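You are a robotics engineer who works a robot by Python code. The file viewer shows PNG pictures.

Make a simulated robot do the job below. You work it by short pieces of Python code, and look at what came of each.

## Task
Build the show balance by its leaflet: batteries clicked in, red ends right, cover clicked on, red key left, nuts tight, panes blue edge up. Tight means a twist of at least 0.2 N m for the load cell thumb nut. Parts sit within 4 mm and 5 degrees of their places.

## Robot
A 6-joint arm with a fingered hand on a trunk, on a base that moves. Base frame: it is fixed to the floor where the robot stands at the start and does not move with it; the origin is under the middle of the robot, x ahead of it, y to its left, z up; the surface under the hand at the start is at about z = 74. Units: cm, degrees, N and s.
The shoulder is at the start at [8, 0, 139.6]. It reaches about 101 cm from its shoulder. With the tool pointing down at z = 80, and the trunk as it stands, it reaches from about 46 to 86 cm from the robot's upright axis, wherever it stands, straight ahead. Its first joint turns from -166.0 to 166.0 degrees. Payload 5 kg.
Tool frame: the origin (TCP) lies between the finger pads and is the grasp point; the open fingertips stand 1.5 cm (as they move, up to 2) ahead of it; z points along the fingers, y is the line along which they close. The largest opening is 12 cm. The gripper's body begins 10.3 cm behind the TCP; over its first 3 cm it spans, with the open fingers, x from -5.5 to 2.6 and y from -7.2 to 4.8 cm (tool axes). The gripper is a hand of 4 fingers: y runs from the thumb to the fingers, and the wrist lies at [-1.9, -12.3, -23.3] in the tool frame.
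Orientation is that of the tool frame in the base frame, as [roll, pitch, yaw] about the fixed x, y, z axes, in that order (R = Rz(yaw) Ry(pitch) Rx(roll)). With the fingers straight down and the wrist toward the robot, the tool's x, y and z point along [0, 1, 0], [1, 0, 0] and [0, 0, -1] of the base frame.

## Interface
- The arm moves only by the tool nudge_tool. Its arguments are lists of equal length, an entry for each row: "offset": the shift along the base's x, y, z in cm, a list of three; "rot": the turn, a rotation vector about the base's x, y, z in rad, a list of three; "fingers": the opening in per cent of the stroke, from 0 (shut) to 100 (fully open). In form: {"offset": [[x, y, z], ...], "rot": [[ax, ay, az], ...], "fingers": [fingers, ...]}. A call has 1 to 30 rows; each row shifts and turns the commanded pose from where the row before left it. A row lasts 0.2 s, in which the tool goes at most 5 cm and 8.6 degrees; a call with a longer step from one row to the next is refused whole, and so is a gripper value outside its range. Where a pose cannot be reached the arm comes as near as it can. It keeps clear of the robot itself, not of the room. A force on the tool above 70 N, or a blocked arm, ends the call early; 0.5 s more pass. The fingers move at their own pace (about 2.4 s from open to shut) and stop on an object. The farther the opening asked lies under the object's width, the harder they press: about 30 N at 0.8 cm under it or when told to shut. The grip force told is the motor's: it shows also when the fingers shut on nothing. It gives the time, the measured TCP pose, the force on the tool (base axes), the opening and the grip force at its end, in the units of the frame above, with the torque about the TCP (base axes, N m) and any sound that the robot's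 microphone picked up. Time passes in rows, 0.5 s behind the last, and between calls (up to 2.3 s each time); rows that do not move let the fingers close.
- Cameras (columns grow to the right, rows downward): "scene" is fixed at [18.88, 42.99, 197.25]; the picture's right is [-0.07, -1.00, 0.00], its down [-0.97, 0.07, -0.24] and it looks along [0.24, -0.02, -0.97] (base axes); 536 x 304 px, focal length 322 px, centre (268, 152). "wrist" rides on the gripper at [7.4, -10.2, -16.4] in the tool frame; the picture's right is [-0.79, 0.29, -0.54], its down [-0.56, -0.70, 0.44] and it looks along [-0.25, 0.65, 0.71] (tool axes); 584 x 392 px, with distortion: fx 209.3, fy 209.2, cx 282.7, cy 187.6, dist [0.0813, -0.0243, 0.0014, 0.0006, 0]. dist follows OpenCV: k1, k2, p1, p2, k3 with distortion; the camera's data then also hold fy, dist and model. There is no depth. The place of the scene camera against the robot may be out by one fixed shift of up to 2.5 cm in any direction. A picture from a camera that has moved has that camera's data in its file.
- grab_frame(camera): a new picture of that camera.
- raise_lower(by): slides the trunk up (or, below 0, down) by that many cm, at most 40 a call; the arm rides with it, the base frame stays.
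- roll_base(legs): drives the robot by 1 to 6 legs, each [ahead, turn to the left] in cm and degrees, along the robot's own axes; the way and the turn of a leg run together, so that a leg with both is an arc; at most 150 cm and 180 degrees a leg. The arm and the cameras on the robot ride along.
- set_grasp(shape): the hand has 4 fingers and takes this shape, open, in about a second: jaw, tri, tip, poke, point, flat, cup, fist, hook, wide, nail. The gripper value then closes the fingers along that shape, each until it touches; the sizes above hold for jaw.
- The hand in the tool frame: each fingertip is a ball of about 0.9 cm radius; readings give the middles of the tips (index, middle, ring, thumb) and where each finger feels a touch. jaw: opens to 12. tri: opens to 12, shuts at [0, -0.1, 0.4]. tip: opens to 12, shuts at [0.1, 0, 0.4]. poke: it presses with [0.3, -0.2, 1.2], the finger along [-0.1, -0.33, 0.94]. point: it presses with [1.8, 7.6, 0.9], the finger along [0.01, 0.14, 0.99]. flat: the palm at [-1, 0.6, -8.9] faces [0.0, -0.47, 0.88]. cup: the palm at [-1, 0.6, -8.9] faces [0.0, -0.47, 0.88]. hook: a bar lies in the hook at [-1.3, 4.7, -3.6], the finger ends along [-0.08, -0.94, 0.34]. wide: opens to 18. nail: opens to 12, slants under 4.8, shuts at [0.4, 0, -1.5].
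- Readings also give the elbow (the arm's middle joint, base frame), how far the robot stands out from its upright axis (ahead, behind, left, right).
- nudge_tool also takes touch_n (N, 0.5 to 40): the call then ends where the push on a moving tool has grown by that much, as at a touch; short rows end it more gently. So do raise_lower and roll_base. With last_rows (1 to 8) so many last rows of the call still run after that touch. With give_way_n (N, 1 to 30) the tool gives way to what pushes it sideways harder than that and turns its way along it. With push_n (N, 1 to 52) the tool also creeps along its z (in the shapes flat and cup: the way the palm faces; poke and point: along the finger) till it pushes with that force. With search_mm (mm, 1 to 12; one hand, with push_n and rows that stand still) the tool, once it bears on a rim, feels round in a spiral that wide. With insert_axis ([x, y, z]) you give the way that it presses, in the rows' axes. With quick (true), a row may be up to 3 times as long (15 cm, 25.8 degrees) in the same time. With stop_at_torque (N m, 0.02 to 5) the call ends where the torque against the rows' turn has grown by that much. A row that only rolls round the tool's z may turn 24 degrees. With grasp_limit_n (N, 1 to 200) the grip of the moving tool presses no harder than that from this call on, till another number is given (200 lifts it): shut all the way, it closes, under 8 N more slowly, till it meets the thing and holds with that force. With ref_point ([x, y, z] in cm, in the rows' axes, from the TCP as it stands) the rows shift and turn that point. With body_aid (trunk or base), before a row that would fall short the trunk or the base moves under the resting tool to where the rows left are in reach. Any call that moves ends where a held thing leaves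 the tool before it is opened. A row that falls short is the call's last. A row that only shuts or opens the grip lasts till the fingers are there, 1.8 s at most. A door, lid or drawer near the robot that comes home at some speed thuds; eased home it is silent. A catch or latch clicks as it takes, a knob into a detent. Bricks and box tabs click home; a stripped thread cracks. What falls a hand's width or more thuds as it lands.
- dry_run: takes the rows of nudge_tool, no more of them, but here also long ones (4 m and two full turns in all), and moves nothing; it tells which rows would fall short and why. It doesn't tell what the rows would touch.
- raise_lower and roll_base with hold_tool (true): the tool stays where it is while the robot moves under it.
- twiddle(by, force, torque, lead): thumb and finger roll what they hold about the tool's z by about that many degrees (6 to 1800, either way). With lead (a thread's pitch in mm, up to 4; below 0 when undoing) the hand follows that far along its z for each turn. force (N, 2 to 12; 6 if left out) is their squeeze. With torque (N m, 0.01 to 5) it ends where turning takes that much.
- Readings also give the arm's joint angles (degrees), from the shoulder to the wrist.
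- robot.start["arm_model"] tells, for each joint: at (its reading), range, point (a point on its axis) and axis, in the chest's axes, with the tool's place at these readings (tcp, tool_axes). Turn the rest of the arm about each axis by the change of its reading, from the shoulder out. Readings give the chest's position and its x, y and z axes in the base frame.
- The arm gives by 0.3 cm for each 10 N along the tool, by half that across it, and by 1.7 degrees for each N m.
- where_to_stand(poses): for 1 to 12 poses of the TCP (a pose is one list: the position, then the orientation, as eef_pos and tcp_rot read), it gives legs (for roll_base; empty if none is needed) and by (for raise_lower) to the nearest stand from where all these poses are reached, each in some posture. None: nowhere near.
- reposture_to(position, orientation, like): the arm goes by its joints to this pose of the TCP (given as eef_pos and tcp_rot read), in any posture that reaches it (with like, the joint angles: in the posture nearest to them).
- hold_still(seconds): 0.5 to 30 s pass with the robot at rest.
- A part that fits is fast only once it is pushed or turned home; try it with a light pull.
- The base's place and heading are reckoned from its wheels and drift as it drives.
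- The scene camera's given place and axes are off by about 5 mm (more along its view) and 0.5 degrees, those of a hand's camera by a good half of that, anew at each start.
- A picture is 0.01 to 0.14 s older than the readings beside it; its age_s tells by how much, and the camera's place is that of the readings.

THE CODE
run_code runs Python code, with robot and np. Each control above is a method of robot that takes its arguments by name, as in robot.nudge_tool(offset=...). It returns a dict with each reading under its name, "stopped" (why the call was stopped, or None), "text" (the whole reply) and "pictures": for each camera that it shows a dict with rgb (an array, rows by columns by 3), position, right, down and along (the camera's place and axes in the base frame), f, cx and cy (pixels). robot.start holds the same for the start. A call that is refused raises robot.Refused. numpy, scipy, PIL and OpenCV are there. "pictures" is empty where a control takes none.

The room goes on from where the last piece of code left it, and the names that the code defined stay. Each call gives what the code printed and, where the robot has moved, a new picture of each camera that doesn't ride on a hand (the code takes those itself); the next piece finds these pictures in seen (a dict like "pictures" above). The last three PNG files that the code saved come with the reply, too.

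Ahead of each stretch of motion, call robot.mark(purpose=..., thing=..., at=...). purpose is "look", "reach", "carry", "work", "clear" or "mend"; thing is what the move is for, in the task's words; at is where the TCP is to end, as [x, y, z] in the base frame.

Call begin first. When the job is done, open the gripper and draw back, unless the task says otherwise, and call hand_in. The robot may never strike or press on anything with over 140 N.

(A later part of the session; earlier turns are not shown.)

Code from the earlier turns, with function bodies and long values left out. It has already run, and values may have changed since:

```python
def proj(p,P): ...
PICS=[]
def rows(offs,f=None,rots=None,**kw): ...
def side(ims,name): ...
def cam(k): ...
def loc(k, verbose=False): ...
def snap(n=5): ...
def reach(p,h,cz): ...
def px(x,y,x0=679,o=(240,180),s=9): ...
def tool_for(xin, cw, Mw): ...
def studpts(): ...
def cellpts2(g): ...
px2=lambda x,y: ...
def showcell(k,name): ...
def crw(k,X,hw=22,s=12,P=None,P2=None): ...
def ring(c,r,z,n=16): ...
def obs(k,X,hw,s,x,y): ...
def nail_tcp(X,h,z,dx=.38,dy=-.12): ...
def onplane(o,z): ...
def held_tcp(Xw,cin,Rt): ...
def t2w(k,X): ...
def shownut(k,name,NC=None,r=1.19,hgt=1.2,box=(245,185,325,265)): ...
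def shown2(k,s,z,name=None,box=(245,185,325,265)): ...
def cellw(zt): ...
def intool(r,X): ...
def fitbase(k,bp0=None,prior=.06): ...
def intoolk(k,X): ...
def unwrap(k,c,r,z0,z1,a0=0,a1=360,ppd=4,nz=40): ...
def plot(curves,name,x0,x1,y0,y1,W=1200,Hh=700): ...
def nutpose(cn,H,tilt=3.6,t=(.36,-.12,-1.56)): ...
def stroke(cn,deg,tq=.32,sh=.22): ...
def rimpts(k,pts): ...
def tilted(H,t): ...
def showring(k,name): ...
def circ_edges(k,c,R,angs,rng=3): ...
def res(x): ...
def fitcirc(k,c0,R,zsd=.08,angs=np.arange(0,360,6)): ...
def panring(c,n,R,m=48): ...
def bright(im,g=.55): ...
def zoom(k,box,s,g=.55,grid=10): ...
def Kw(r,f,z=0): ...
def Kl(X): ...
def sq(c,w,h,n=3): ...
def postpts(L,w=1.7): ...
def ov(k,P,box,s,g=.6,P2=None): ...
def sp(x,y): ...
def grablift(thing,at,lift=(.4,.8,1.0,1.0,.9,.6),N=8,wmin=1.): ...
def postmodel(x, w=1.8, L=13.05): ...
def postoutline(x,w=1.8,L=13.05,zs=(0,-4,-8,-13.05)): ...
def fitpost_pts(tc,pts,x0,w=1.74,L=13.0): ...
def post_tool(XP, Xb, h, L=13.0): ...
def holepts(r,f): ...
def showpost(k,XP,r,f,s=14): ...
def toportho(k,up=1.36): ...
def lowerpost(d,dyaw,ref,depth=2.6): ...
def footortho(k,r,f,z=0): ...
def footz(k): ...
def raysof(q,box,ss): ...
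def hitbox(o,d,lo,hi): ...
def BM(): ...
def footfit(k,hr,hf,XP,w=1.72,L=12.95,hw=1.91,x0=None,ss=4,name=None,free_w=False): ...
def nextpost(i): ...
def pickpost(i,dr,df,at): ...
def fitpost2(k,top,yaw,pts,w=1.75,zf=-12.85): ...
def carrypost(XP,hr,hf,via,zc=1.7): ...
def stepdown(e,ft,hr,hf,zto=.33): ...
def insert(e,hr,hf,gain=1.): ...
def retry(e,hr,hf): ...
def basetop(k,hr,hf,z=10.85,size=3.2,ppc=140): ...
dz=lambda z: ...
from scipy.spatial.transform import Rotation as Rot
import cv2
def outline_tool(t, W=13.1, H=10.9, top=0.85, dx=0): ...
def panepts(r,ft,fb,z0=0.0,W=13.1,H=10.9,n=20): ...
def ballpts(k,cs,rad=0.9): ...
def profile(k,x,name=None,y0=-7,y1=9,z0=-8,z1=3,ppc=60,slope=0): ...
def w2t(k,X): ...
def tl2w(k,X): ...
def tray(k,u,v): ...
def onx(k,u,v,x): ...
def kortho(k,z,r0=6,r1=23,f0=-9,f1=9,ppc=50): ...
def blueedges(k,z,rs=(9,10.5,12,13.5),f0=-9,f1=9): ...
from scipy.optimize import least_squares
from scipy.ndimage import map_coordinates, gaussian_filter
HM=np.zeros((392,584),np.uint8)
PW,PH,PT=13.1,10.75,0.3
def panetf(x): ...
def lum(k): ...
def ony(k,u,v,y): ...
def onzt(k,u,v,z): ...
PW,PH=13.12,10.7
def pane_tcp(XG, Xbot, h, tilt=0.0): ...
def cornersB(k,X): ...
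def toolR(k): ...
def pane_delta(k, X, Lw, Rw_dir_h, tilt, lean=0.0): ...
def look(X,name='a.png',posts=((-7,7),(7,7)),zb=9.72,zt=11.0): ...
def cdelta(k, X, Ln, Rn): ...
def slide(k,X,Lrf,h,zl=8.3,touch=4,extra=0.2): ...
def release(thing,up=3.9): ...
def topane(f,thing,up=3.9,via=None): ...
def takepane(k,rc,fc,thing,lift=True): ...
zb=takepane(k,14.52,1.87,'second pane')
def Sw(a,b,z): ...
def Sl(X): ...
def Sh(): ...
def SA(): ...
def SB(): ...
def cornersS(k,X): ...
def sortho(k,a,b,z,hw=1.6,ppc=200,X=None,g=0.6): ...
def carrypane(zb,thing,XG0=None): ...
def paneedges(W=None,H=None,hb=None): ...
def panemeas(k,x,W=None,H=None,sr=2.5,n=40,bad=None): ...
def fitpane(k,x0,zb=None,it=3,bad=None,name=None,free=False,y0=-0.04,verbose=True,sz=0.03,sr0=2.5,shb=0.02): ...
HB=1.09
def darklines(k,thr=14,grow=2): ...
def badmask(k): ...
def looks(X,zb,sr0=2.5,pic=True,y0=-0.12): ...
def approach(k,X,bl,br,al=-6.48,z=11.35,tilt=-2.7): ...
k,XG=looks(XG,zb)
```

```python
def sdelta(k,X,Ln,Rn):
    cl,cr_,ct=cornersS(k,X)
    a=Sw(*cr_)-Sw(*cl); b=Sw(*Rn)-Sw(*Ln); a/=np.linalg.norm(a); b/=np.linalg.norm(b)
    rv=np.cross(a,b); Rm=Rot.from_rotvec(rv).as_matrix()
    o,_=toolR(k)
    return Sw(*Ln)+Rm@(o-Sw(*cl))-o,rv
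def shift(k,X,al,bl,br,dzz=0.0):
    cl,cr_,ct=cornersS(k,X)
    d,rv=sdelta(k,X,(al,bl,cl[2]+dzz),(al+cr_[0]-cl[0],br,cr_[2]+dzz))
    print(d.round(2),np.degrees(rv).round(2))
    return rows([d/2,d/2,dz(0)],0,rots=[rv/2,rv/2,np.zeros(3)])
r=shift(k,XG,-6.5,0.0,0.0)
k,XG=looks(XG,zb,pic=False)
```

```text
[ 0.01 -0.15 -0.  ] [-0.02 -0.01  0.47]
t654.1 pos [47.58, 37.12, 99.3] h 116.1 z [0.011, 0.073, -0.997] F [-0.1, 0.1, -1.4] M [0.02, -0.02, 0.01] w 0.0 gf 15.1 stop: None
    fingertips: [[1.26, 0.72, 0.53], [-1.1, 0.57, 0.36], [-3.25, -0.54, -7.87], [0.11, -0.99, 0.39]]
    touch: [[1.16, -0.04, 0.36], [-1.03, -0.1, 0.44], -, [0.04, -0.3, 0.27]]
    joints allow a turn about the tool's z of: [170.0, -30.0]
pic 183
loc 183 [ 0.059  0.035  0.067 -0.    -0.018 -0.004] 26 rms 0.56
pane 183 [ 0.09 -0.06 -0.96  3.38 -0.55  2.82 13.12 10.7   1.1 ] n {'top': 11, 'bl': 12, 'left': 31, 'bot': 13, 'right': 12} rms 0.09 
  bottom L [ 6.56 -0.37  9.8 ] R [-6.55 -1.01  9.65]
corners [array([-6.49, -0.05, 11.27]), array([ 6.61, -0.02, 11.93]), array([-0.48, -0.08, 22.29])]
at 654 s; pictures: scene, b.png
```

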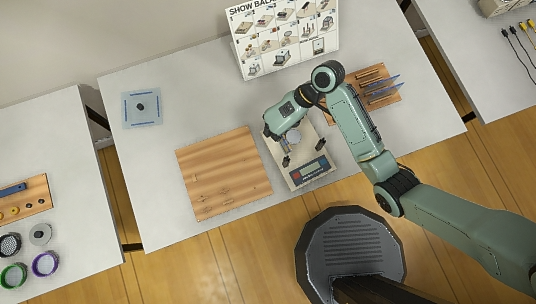

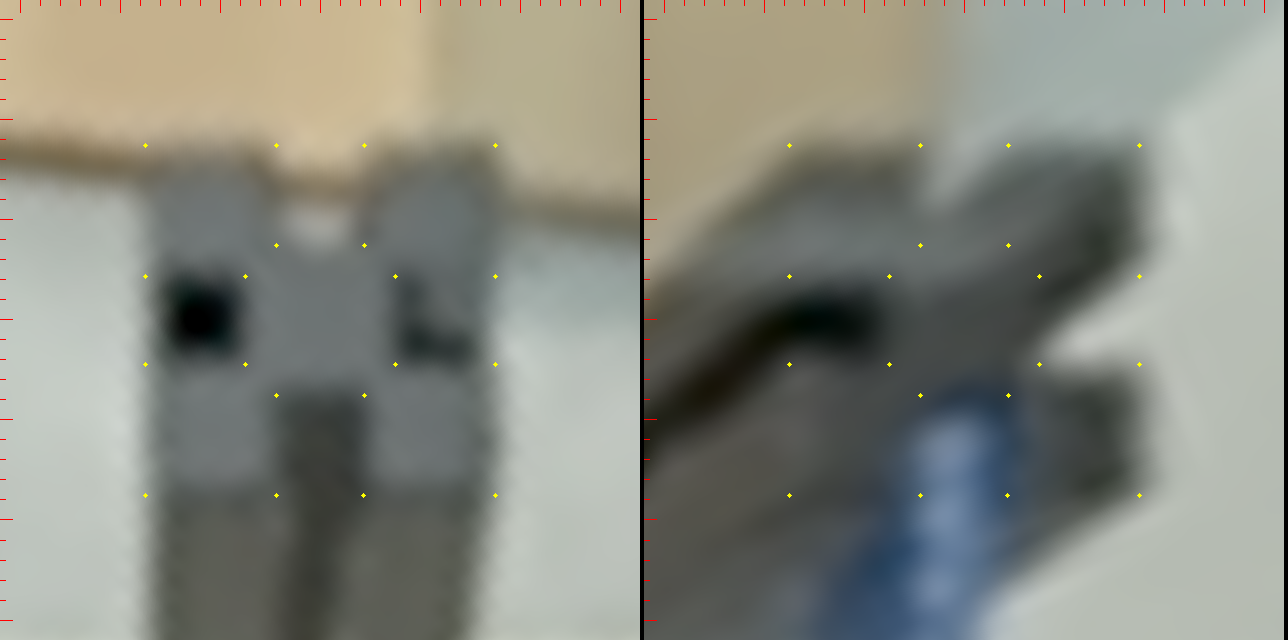

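```python
offs=[dz(-0.05)+0.04*SB()]+[dz(-0.15)]*3+[dz(-0.1)-0.05*SA()]*2+[dz(-0.15)]*5
r=rows(offs,0,touch_n=2.5)
k,XG=looks(XG,zb)
```

```text
t656.6 pos [47.44, 37.19, 97.84] h 116.1 z [0.009, 0.072, -0.997] F [-0.1, -0.1, -0.2] M [0.01, -0.02, -0.03] w 0.0 gf 14.5 stop: None
    fingertips: [[1.26, 0.72, 0.53], [-1.1, 0.57, 0.36], [-3.25, -0.54, -7.87], [0.11, -0.99, 0.39]]
    touch: [[1.22, -0.03, 0.39], [-1.03, -0.06, 0.44], -, [-0.07, -0.3, 0.29]]
    joints allow a turn about the tool's z of: [170.0, -40.0]
pic 184
loc 184 [ 0.041 -0.02   0.088 -0.01  -0.054  0.072] 22 rms 0.61
pane 184 [ 0.06 -0.08 -0.94  3.42 -0.7   3.07 13.12 10.7   1.11] n {'top': 11, 'bl': 12, 'left': 26, 'bot': 13, 'right': 9} rms 0.09 
  bottom L [ 6.49 -0.37  9.83] R [-6.61 -1.07  9.65]
corners [array([-6.6 ,  0.03,  9.83]), array([ 6.5 ,  0.02, 10.5 ]), array([-0.6 , -0.01, 20.85])]
at 657 s; pictures: scene, a.png, b.png
```

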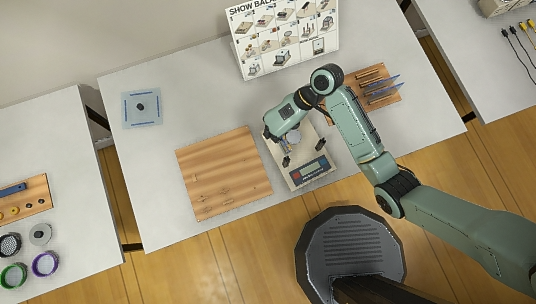

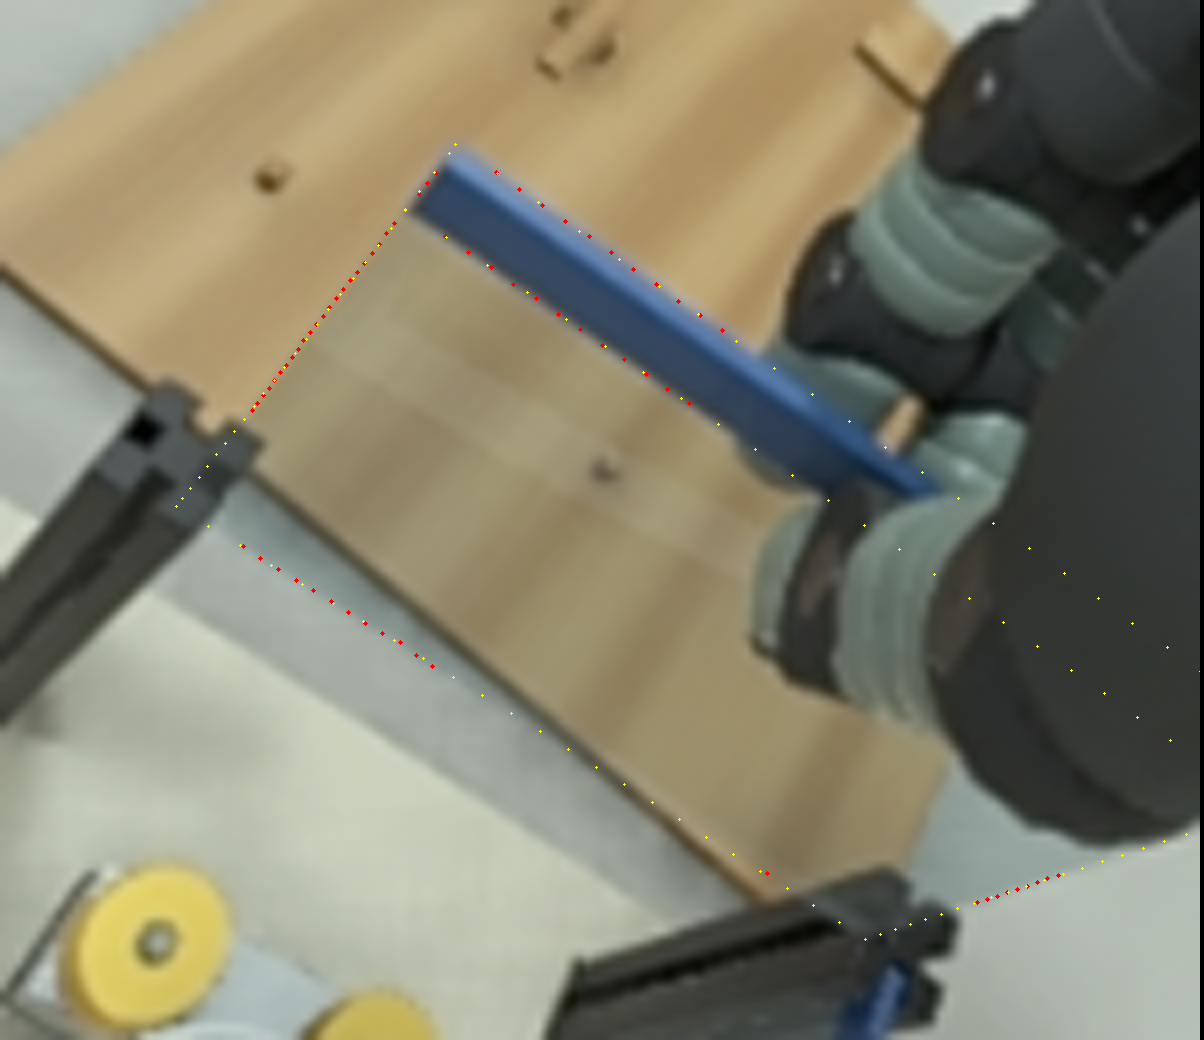

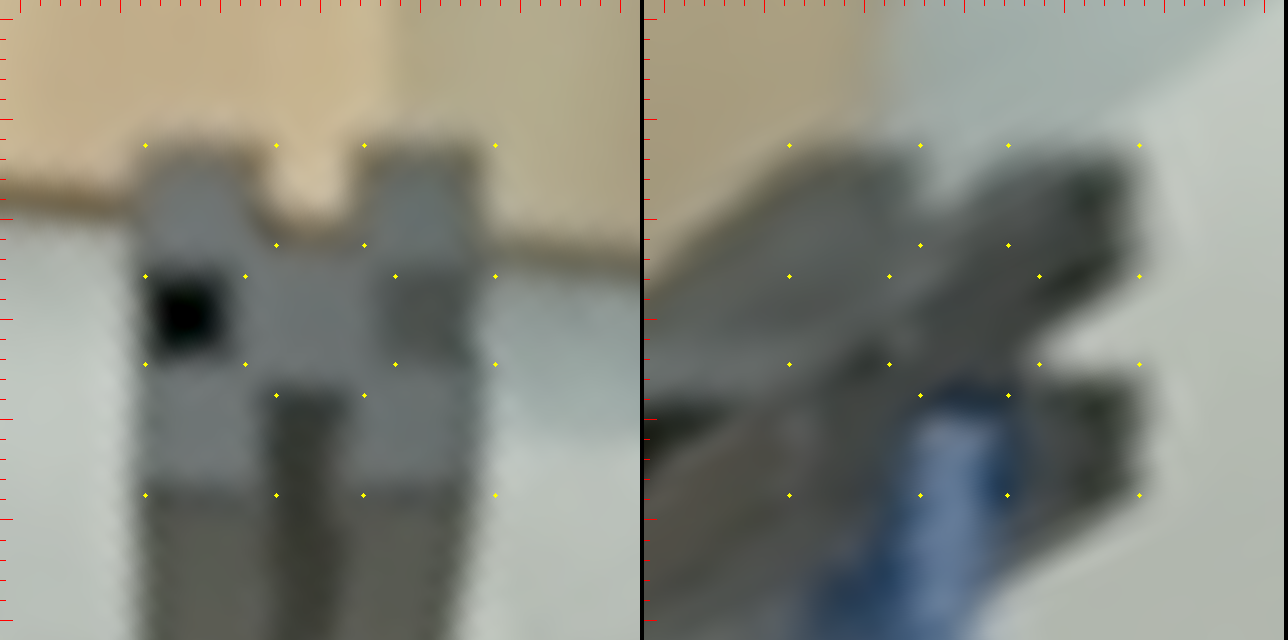

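```python
def slides(k,X,bl=0.0,br=0.0,zl=8.3,touch=4,extra=0.25):
    d,rv=pane_delta(k,X,Sw(-6.56,bl,zl),Sh()+np.degrees((br-bl)/13.1),0.0)
    print(d.round(2),np.degrees(rv).round(2))
    n=4; rest=zl-1.0; m=int(np.ceil(rest/0.5))
    offs=[d/n]*n+[dz(-rest/m)]*m+[dz(-0.3)]*2+[dz(-(0.4+extra)/4)]*4
    return rows(offs,0,rots=[rv/n]*n+[np.zeros(3)]*(len(offs)-n),touch_n=touch)
r=slides(k,XG)
k,XG=looks(XG,zb)
```

```text
[ 0.5   0.22 -1.86] [-1.32  2.64  0.02]
t662.2 pos [48.02, 37.29, 87.75] h 116.3 z [-0.033, 0.044, -0.998] F [-0.4, 0.9, 1.3] M [-0.05, 0.02, -0.02] w 0.0 gf 15.6 stop: stopped in row 25: the force on the tool changed by as much as was asked; the commanded pose now lies on the row's line, as far along as the tool got
    fingertips: [[1.26, 0.72, 0.53], [-1.1, 0.57, 0.36], [-3.25, -0.54, -7.87], [0.11, -0.99, 0.39]]
    touch: [[1.2, 0.07, 0.38], [-1.0, -0.08, 0.46], -, [-0.06, -0.25, 0.37]]
    joints allow a turn about the tool's z of: [220.0, -50.0]
    stopped in row 25: the force on the tool changed by as much as was asked; the commanded pose now lies on the row's line, as far along as the tool got
pic 185
loc 185 [ 0.029 -0.012 -0.049  0.001 -0.01   0.   ] 14 rms 0.22
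pane 185 [-1.98 -0.04 -0.93  3.34 -0.15  2.9  13.12 10.7   1.1 ] n {'top': 5, 'bl': 6, 'left': 0, 'bot': 32, 'right': 0} rms 0.08 
  bottom L [ 4.56 -0.34  9.78] R [-8.54 -1.    9.73]
corners [array([-4.57, -0.06,  0.  ]), array([ 8.55,  0.03, -0.12]), array([ 2.08,  0.04, 10.64])]
at 662 s; pictures: scene, a.png, b.png
```

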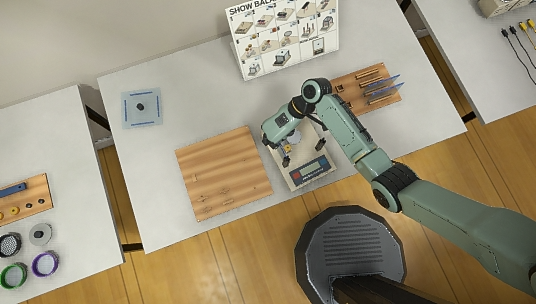

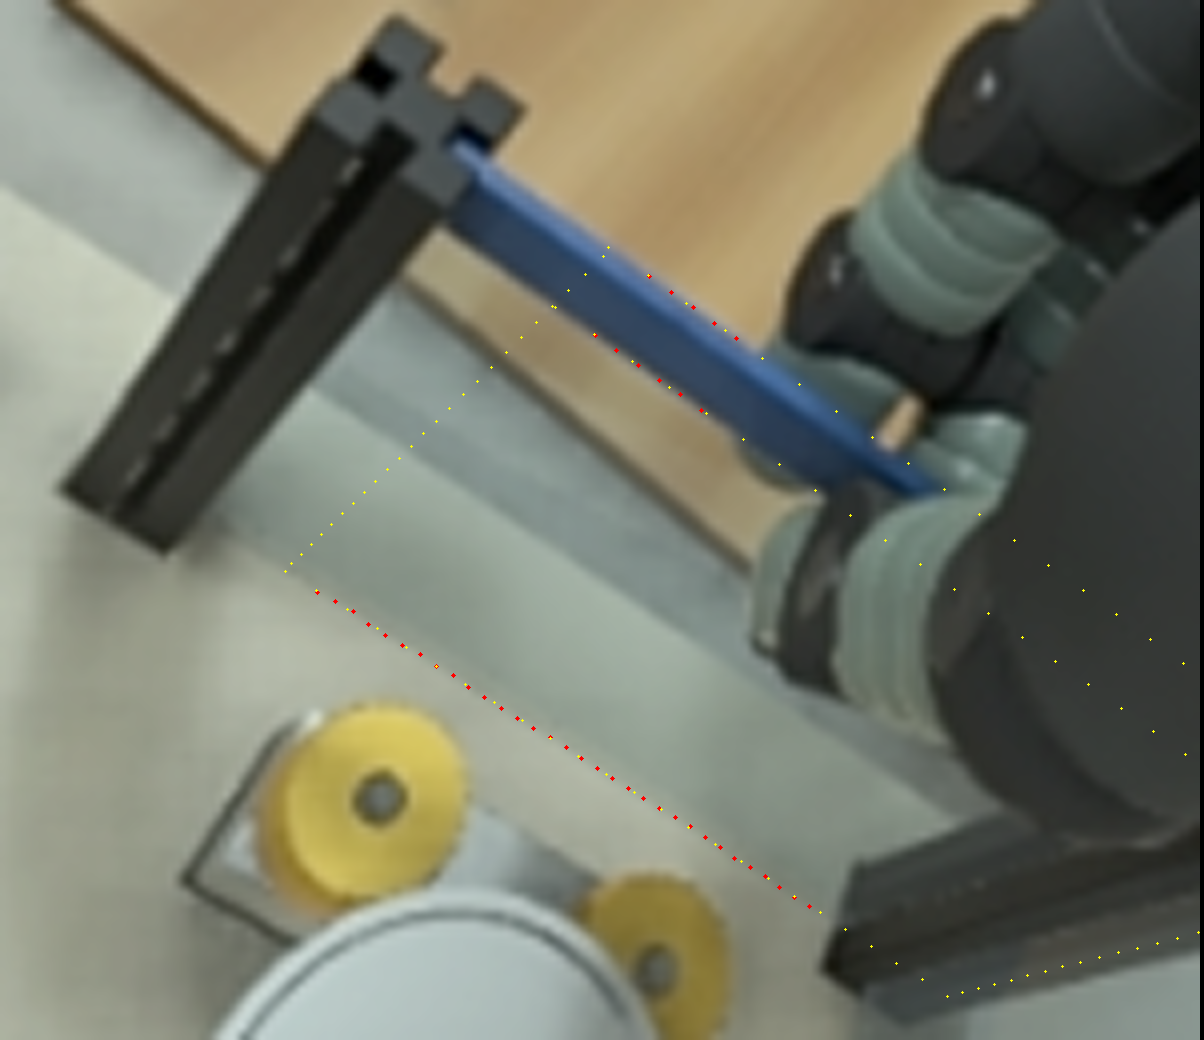

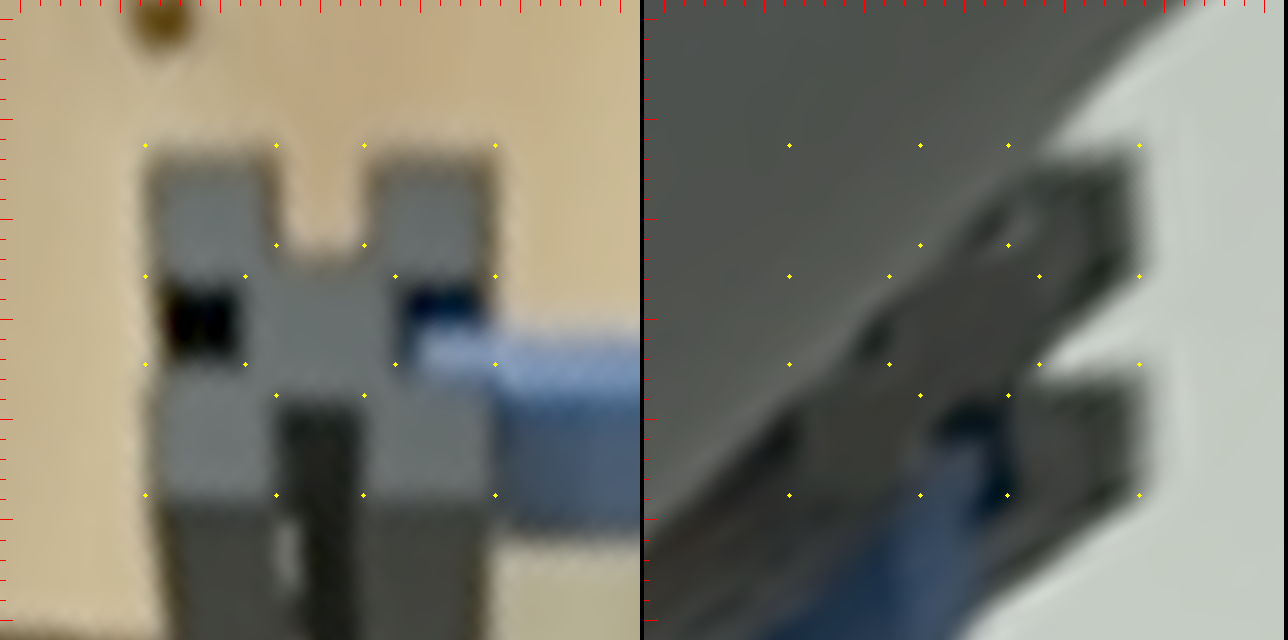

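```python
release('second pane')
k=topane(-2.55,'third pane')
```

```text
t663.7 pos [48.02, 37.29, 87.71] h 116.4 z [-0.034, 0.045, -0.998] F [0.4, -0.2, 0.0] M [-0.01, 0.01, -0.03] w 1.89 gf 0.1 stop: None
    mean force: [-0.18, 0.18, 0.38]
    fingertips: [[1.18, 1.82, 0.49], [-1.11, 1.76, 0.4], [-3.39, -0.83, -6.72], [0.07, -1.82, 0.33]]
    joints allow a turn about the tool's z of: [220.0, -50.0]
t665.0 pos [47.99, 37.27, 91.59] h 116.4 z [-0.034, 0.045, -0.998] F [0.3, -0.2, -1.0] M [0.01, 0.01, -0.02] w 1.93 gf 0.1 stop: None
    fingertips: [[1.18, 1.82, 0.49], [-1.21, 1.8, 0.42], [-3.31, -0.92, -6.65], [0.02, -1.88, 0.27]]
    joints allow a turn about the tool's z of: [240.0, -70.0]
pic 186
t670.0 pos [69.71, -4.66, 87.76] h 16.8 z [-0.001, 0.002, -1.0] F [-0.6, 0.3, 0.5] M [-0.02, 0.02, 0.0] w 1.93 gf 0.0 stop: None
    fingertips: [[1.18, 1.82, 0.49], [-1.21, 1.8, 0.42], [-3.31, -0.92, -6.65], [0.02, -1.88, 0.27]]
    joints allow a turn about the tool's z of: [120.0, -60.0]
pic 187
[14.552 -2.617 12.974] [[1.18, 1.82, 0.49], [-1.21, 1.8, 0.42], [-3.31, -0.92, -6.65], [0.02, -1.88, 0.27]]
9 -6.56+ -5.86- -3.16+ -2.44-
10.5 -6.56+ -5.86- -3.16+ -2.44-
12 -6.56+ -5.86- -3.16+ -2.44-
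13.5 -6.56+ -5.9- -3.16+ -2.48-
at 670 s; pictures: scene, a.png, w.png
```

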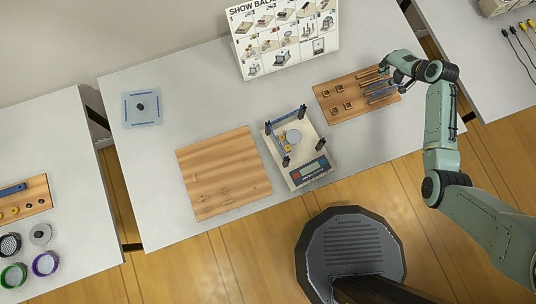

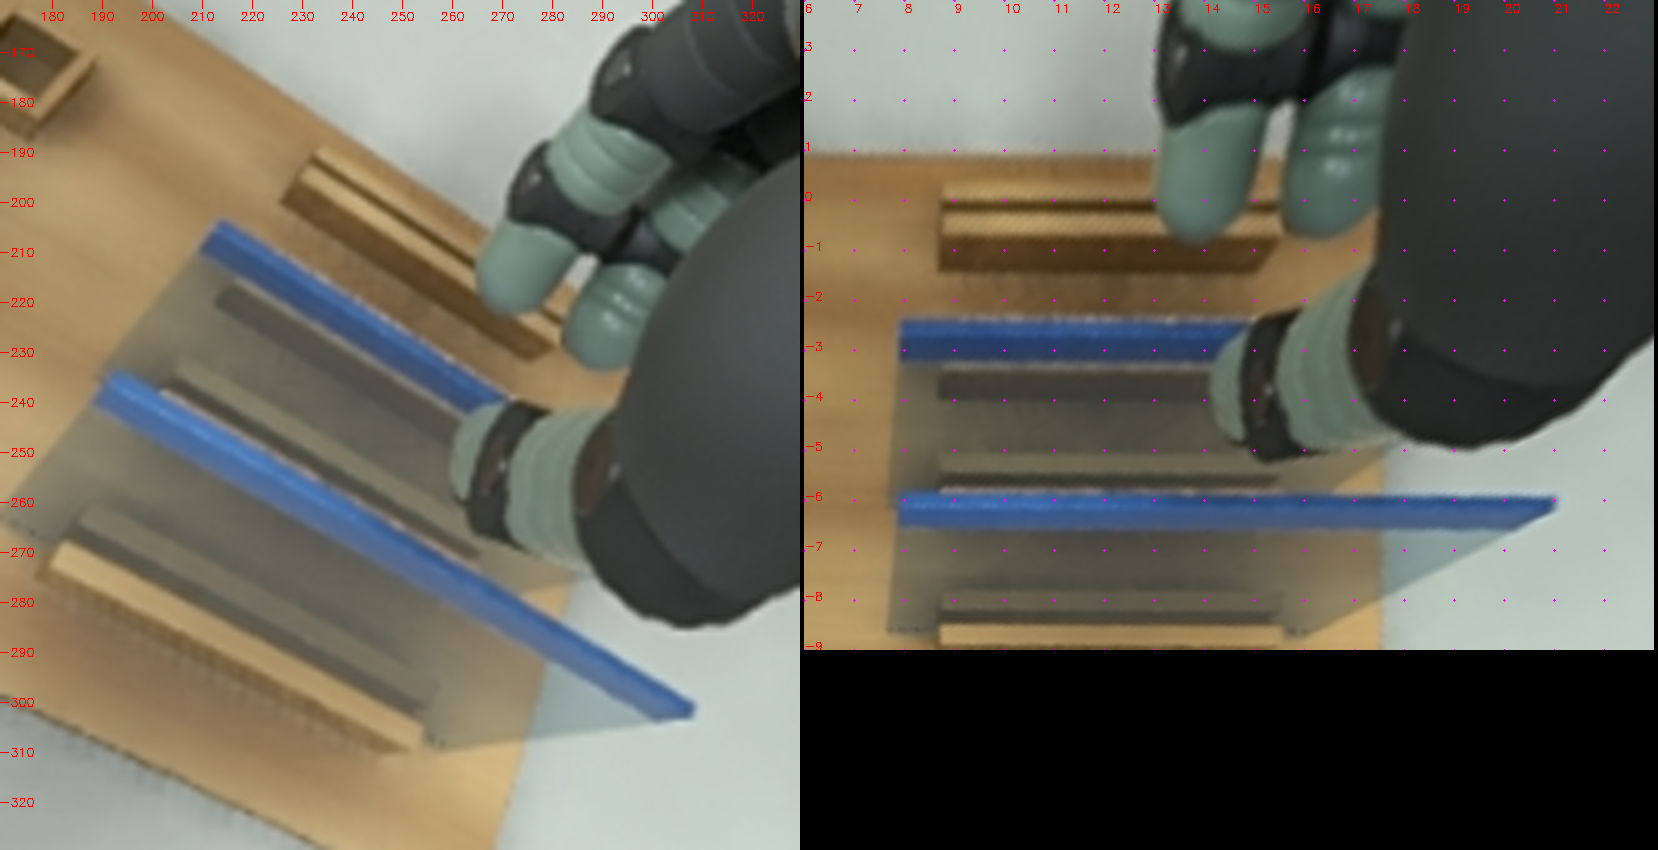

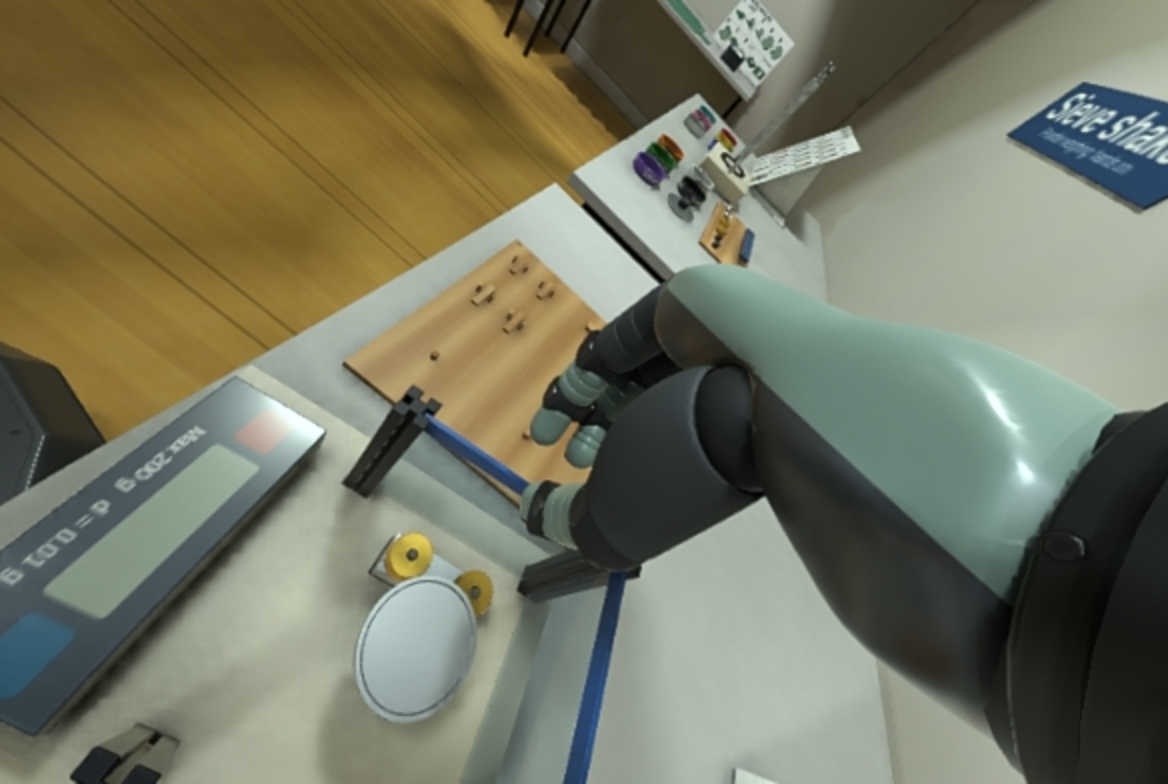

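```python
zb=takepane(k,14.48,-2.57+0.38,'third pane')
```

```text
[0.412 0.181 0.   ] 3.273589665693681
t671.8 pos [70.15, -4.28, 84.45] h 16.8 z [-0.002, 0.001, -1.0] F [-0.6, 0.7, -0.2] M [-0.01, 0.03, 0.0] w 1.93 gf 0.1 stop: None
    fingertips: [[1.18, 1.82, 0.49], [-1.21, 1.8, 0.42], [-3.31, -0.92, -6.65], [0.02, -1.88, 0.27]]
    joints allow a turn about the tool's z of: [110.0, -50.0]
t674.1 pos [70.15, -4.28, 84.45] h 16.8 z [-0.001, 0.002, -1.0] F [0.6, 0.2, 0.7] M [-0.03, -0.03, 0.01] w 0.1 gf 15.1 stop: None
    mean force: [0.07, 0.24, -0.1]
    fingertips: [[1.14, 0.63, 0.45], [-1.21, 0.59, 0.39], [-3.27, -0.63, -7.67], [-0.07, -1.08, 0.21]]
    touch: [[1.07, -0.14, 0.6], [-1.21, -0.13, 0.32], -, [0.05, -0.42, 0.36]]
    joints allow a turn about the tool's z of: [110.0, -50.0]
pic 188
zb 9.618589665693662
at 674 s; pictures: scene, a.png
```

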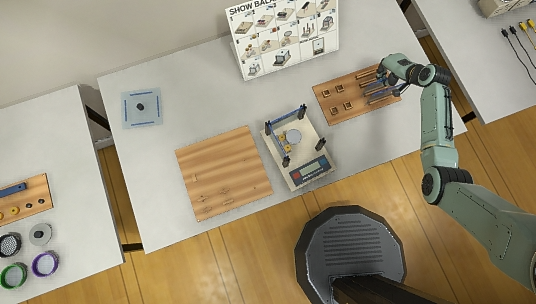

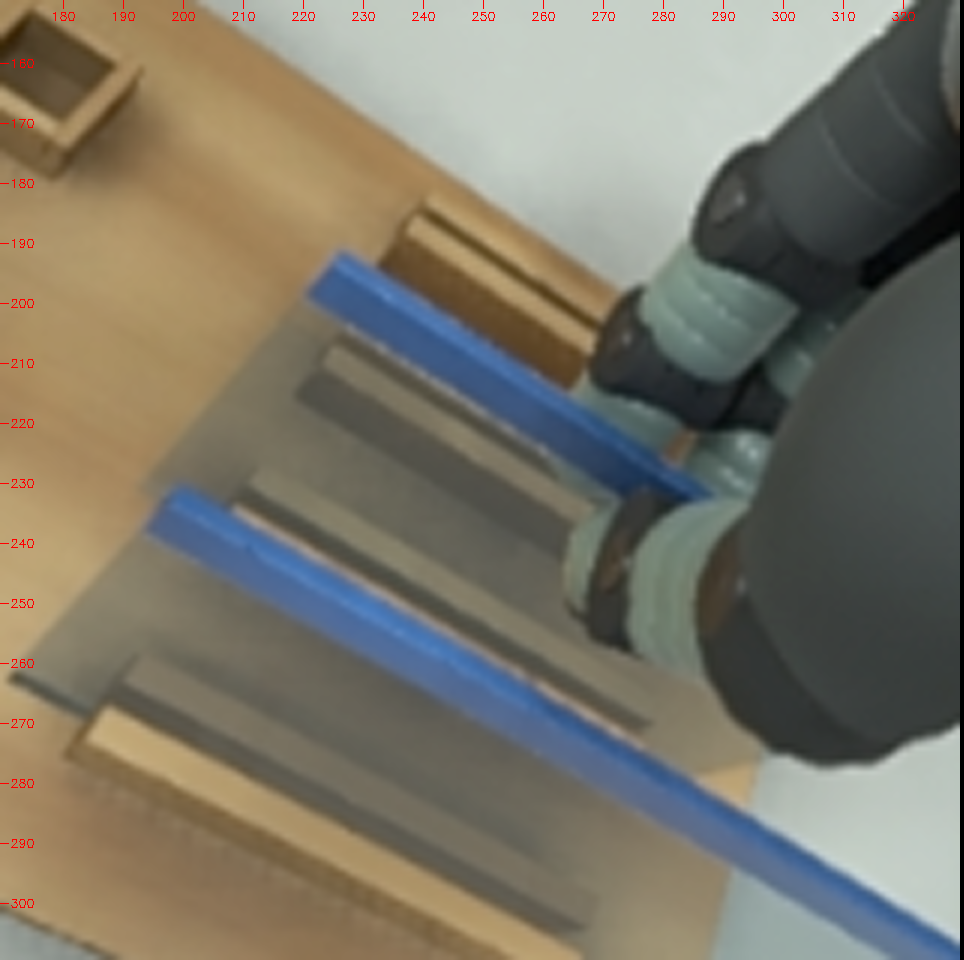

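```python
SIDE=dict(o=(7,0),q=1)
X0=np.array([0.0,-0.1,zb-PH,3.2,-0.4,1.0,PW,PH])
pt,Rt=pane_tcp(X0,Sw(0.05,0,12.5),Sh(),-2.4)
print(pt,reach(pt+dz(1.2),113,150.2),reach(pt-dz(12.5),113,150.2))
X0=carrypane(zb,'third pane',X0)
k,XG=looks(X0,zb,sr0=4,y0=-0.2)
```

```text
[ 53.14  24.37 100.08] (88, -113, 0.0, True) (68, -95, 0.0, True)
t675.2 pos [70.24, -4.28, 86.84] h 16.8 z [-0.001, 0.002, -1.0] F [0.7, -1.0, -0.9] M [0.04, 0.01, -0.01] w 0.09 gf 14.9 stop: None
    fingertips: [[1.14, 0.63, 0.45], [-1.21, 0.59, 0.39], [-3.25, -0.56, -7.75], [-0.07, -1.08, 0.21]]
    touch: [[1.14, -0.1, 0.4], [-1.27, -0.09, 0.4], -, [-0.06, -0.41, 0.25]]
    joints allow a turn about the tool's z of: [120.0, -50.0]
t680.0 pos [53.1, 24.12, 100.12] h 113.8 z [0.01, 0.064, -0.998] F [-0.2, -0.4, -0.4] M [-0.01, 0.01, 0.01] w 0.08 gf 15.5 stop: None
    fingertips: [[1.18, 0.59, 0.52], [-1.21, 0.59, 0.39], [-3.25, -0.54, -7.77], [-0.07, -1.08, 0.21]]
    touch: [[1.17, -0.14, 0.38], [-1.21, 0.03, 0.44], -, [0.02, -0.33, 0.3]]
    joints allow a turn about the tool's z of: [170.0, -10.0]
pic 189
loc 189 [-0.007  0.032  0.093  0.003 -0.008  0.013] 34 rms 0.58
pane 189 [-0.1  -0.08 -1.09  3.81  1.86 -1.38 13.12 10.7   1.14] n {'top': 11, 'bl': 12, 'left': 24, 'bot': 34, 'right': 12} rms 0.23 
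  bottom L [ 6.79 -0.95  9.36] R [-6.32 -0.65  9.8 ]
corners [array([-6.9 , -0.49, 12.56]), array([ 6.21, -0.  , 12.6 ]), array([-0.39, -0.11, 23.28])]
at 680 s; pictures: scene, a.png, b.png
```

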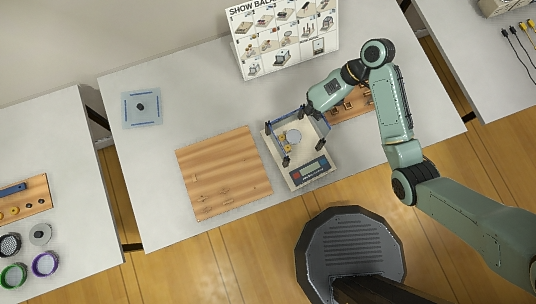

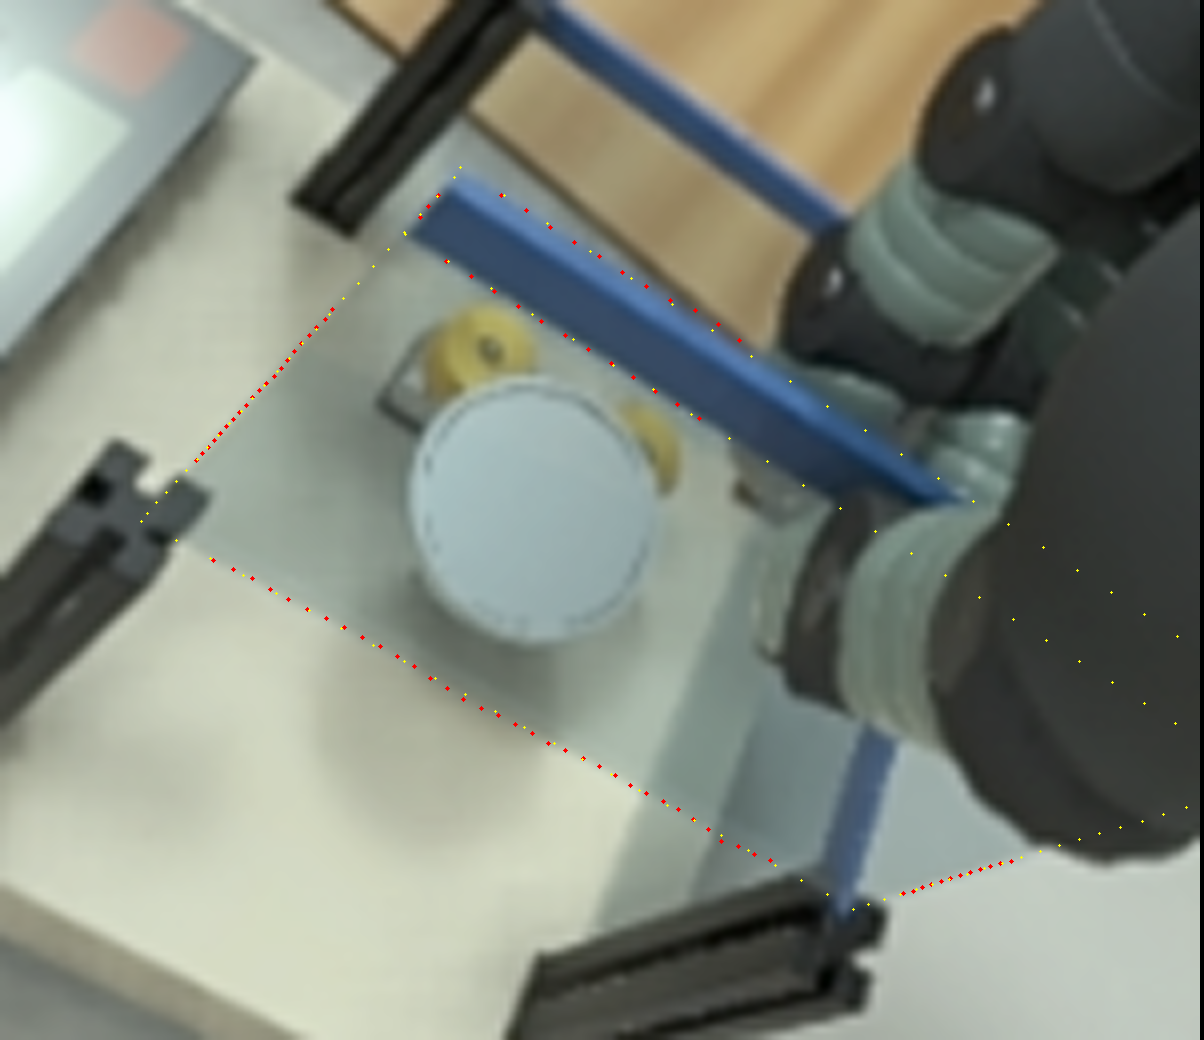

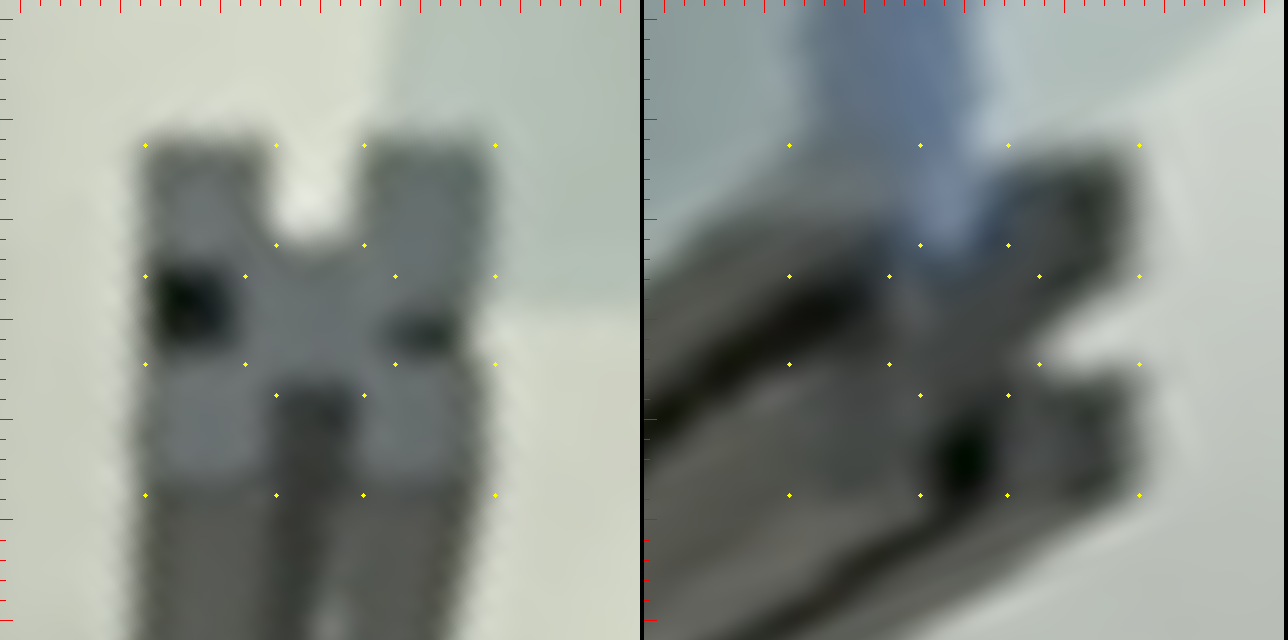

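```python
TOPN=[True]
_pe=paneedges
def paneedges(W=None,H=None,hb=None):
    E=_pe(W,H,hb); W=W or PW
    if TOPN[0]: E['top']=((-W/2,-PT/2,0),(W/2,-PT/2,0))
    return E
def panemeas(k,x,W=None,H=None,sr=2.5,n=40,bad=None):
    rgb=PICS[k]['rgb'].astype(float); L=lum(k); Rc=rgb[...,0]; C=cam(k); T=panetf(x); out=[]
    cen=proj(C,tl2w(k,T([0,0,5]))).ravel()
    for nm,(a,b) in paneedges(W,H).items():
        a=np.array(a,float);b=np.array(b,float)
        ss=np.linspace(0.04,0.96,n)
        uv=proj(C,tl2w(k,T(a+(b-a)*ss[:,None]))); uv2=proj(C,tl2w(k,T(a+(b-a)*(ss[:,None]+0.01))))
        for s,u,u2 in zip(ss,uv,uv2):
            if HM[int(u[1]),int(u[0])]: continue
            if bad is not None and bad[int(u[1]),int(u[0])]: continue
            t=(u2-u)/np.linalg.norm(u2-u); nn=np.array([-t[1],t[0]])
            if nn@(u-cen)<0: nn=-nn
            if nm=='bl': nn=-nn
            ds=np.arange(-sr-1.5,sr+1.51,0.1)
            I=(rgb[...,2] if TOPN[0] else Rc-0.6*rgb[...,2]) if nm=='top' else Rc
            pr=np.mean([map_coordinates(I,[(u[1]+ds*nn[1]+j*t[1]),(u[0]+ds*nn[0]+j*t[0])],order=3,mode='nearest',prefilter=False) for j in (-1,0,1)],0)
            g=np.gradient(pr,0.1); m=np.abs(ds)<=sr
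            i=np.argmax(np.where(m,g,-1e9))
            if abs(ds[i])>sr-0.15 or g[i]<2.0: continue
            ratio=pr[max(i-15,0)]/pr[min(i+15,len(pr)-1)]
            out.append((nm,s,u+ds[i]*nn,nn,g[i],ratio))
    return out
fitpane(184,[0.06,-0.08,-0.94,3.42,-0.7,3.07],zb=9.76,sz=0.1,y0=-0.12,bad=badmask(184))
XG=fitpane(k,XG,zb=zb,sz=0.1,y0=-0.2,name='a.png',bad=badmask(k))
print(cornersS(k,XG))
```

```text
pane 184 [ 0.06 -0.08 -0.93  3.4  -0.69  3.08 13.12 10.7   1.1 ] n {'top': 11, 'bl': 12, 'left': 26, 'bot': 13, 'right': 9} rms 0.08 
  bottom L [ 6.5  -0.37  9.83] R [-6.61 -1.07  9.66]
pane 189 [-0.1  -0.08 -1.06  3.76  1.79 -1.33 13.12 10.7   1.12] n {'top': 11, 'bl': 12, 'left': 24, 'bot': 34, 'right': 12} rms 0.16 
  bottom L [ 6.78 -0.93  9.41] R [-6.33 -0.64  9.83]
[array([-6.893, -0.472, 12.516]), array([ 6.218,  0.003, 12.572]), array([-0.388, -0.108, 23.243])]
at 680 s; pictures: a.png
```

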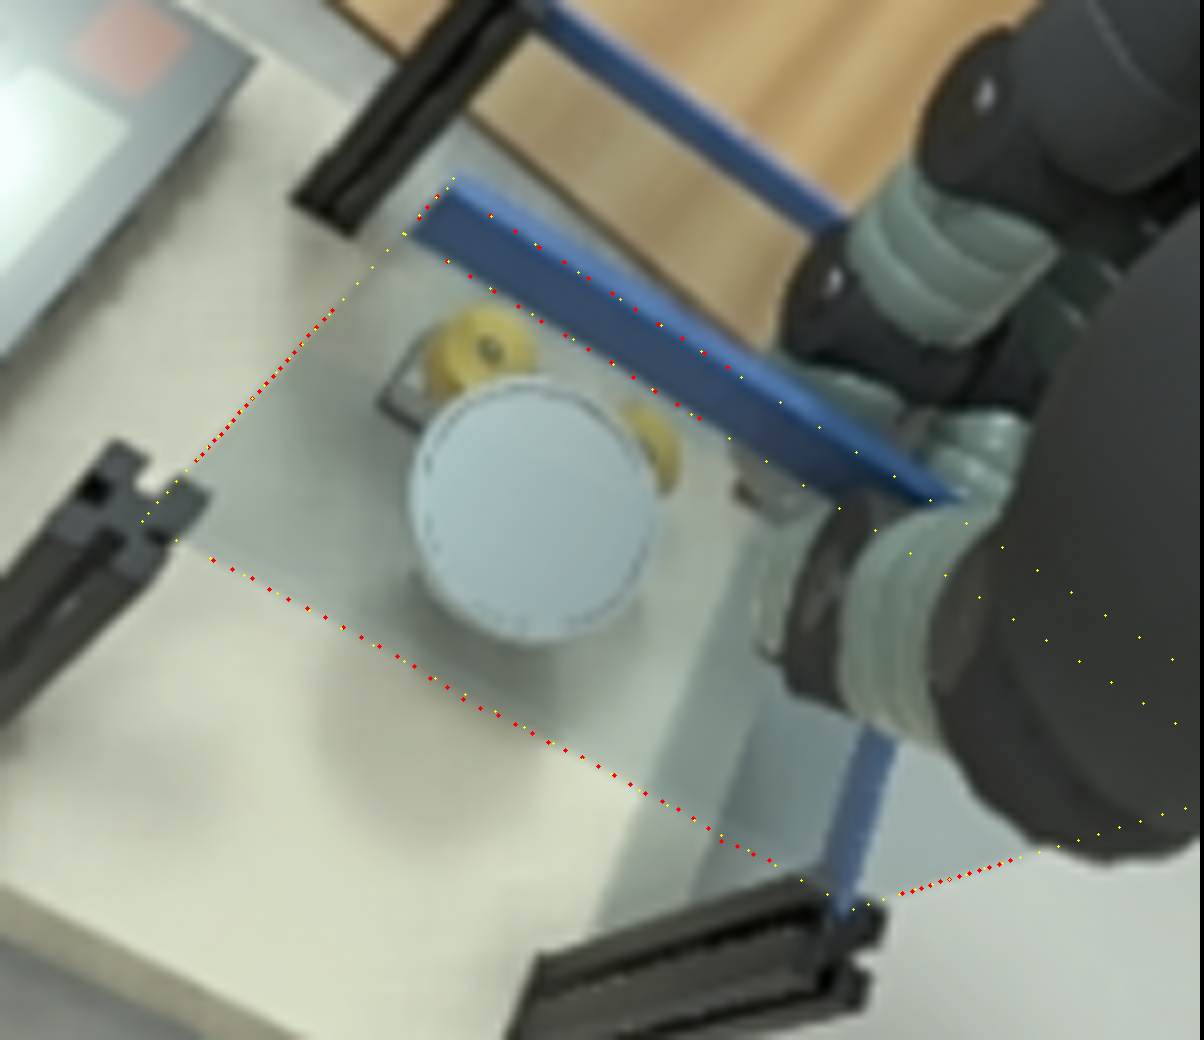

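```python
r=approach(k,XG,0.04,0.0,al=-6.53,z=11.42)
k,XG=looks(XG,zb,y0=-0.2)
```

```text
[-0.1   0.12 -0.83] [ 1.63 -1.97 -2.23]
t681.2 pos [53.0, 24.29, 99.17] h 112.1 z [0.045, 0.093, -0.995] F [-0.1, -0.9, -0.5] M [0.02, 0.01, 0.0] w 0.08 gf 15.0 stop: None
    fingertips: [[1.18, 0.59, 0.52], [-1.21, 0.59, 0.39], [-3.25, -0.54, -7.77], [-0.07, -1.08, 0.21]]
    touch: [[1.23, -0.08, 0.37], [-1.17, 0.02, 0.43], -, [0.0, -0.42, 0.24]]
    joints allow a turn about the tool's z of: [170.0, -10.0]
pic 190
loc 190 [-0.023  0.053  0.08   0.004 -0.008 -0.039] 37 rms 0.60
pane 190 [-0.07 -0.07 -1.07  4.11  1.78 -1.79 13.12 10.7   1.12] n {'top': 11, 'bl': 9, 'left': 30, 'bot': 33, 'right': 11} rms 0.17 
  bottom L [ 6.8  -1.04  9.39] R [-6.31 -0.65  9.81]
corners [array([-6.54, -0.03, 11.44]), array([ 6.57,  0.11, 12.05]), array([-0.49,  0.07, 22.43])]
at 681 s; pictures: scene, a.png, b.png
```

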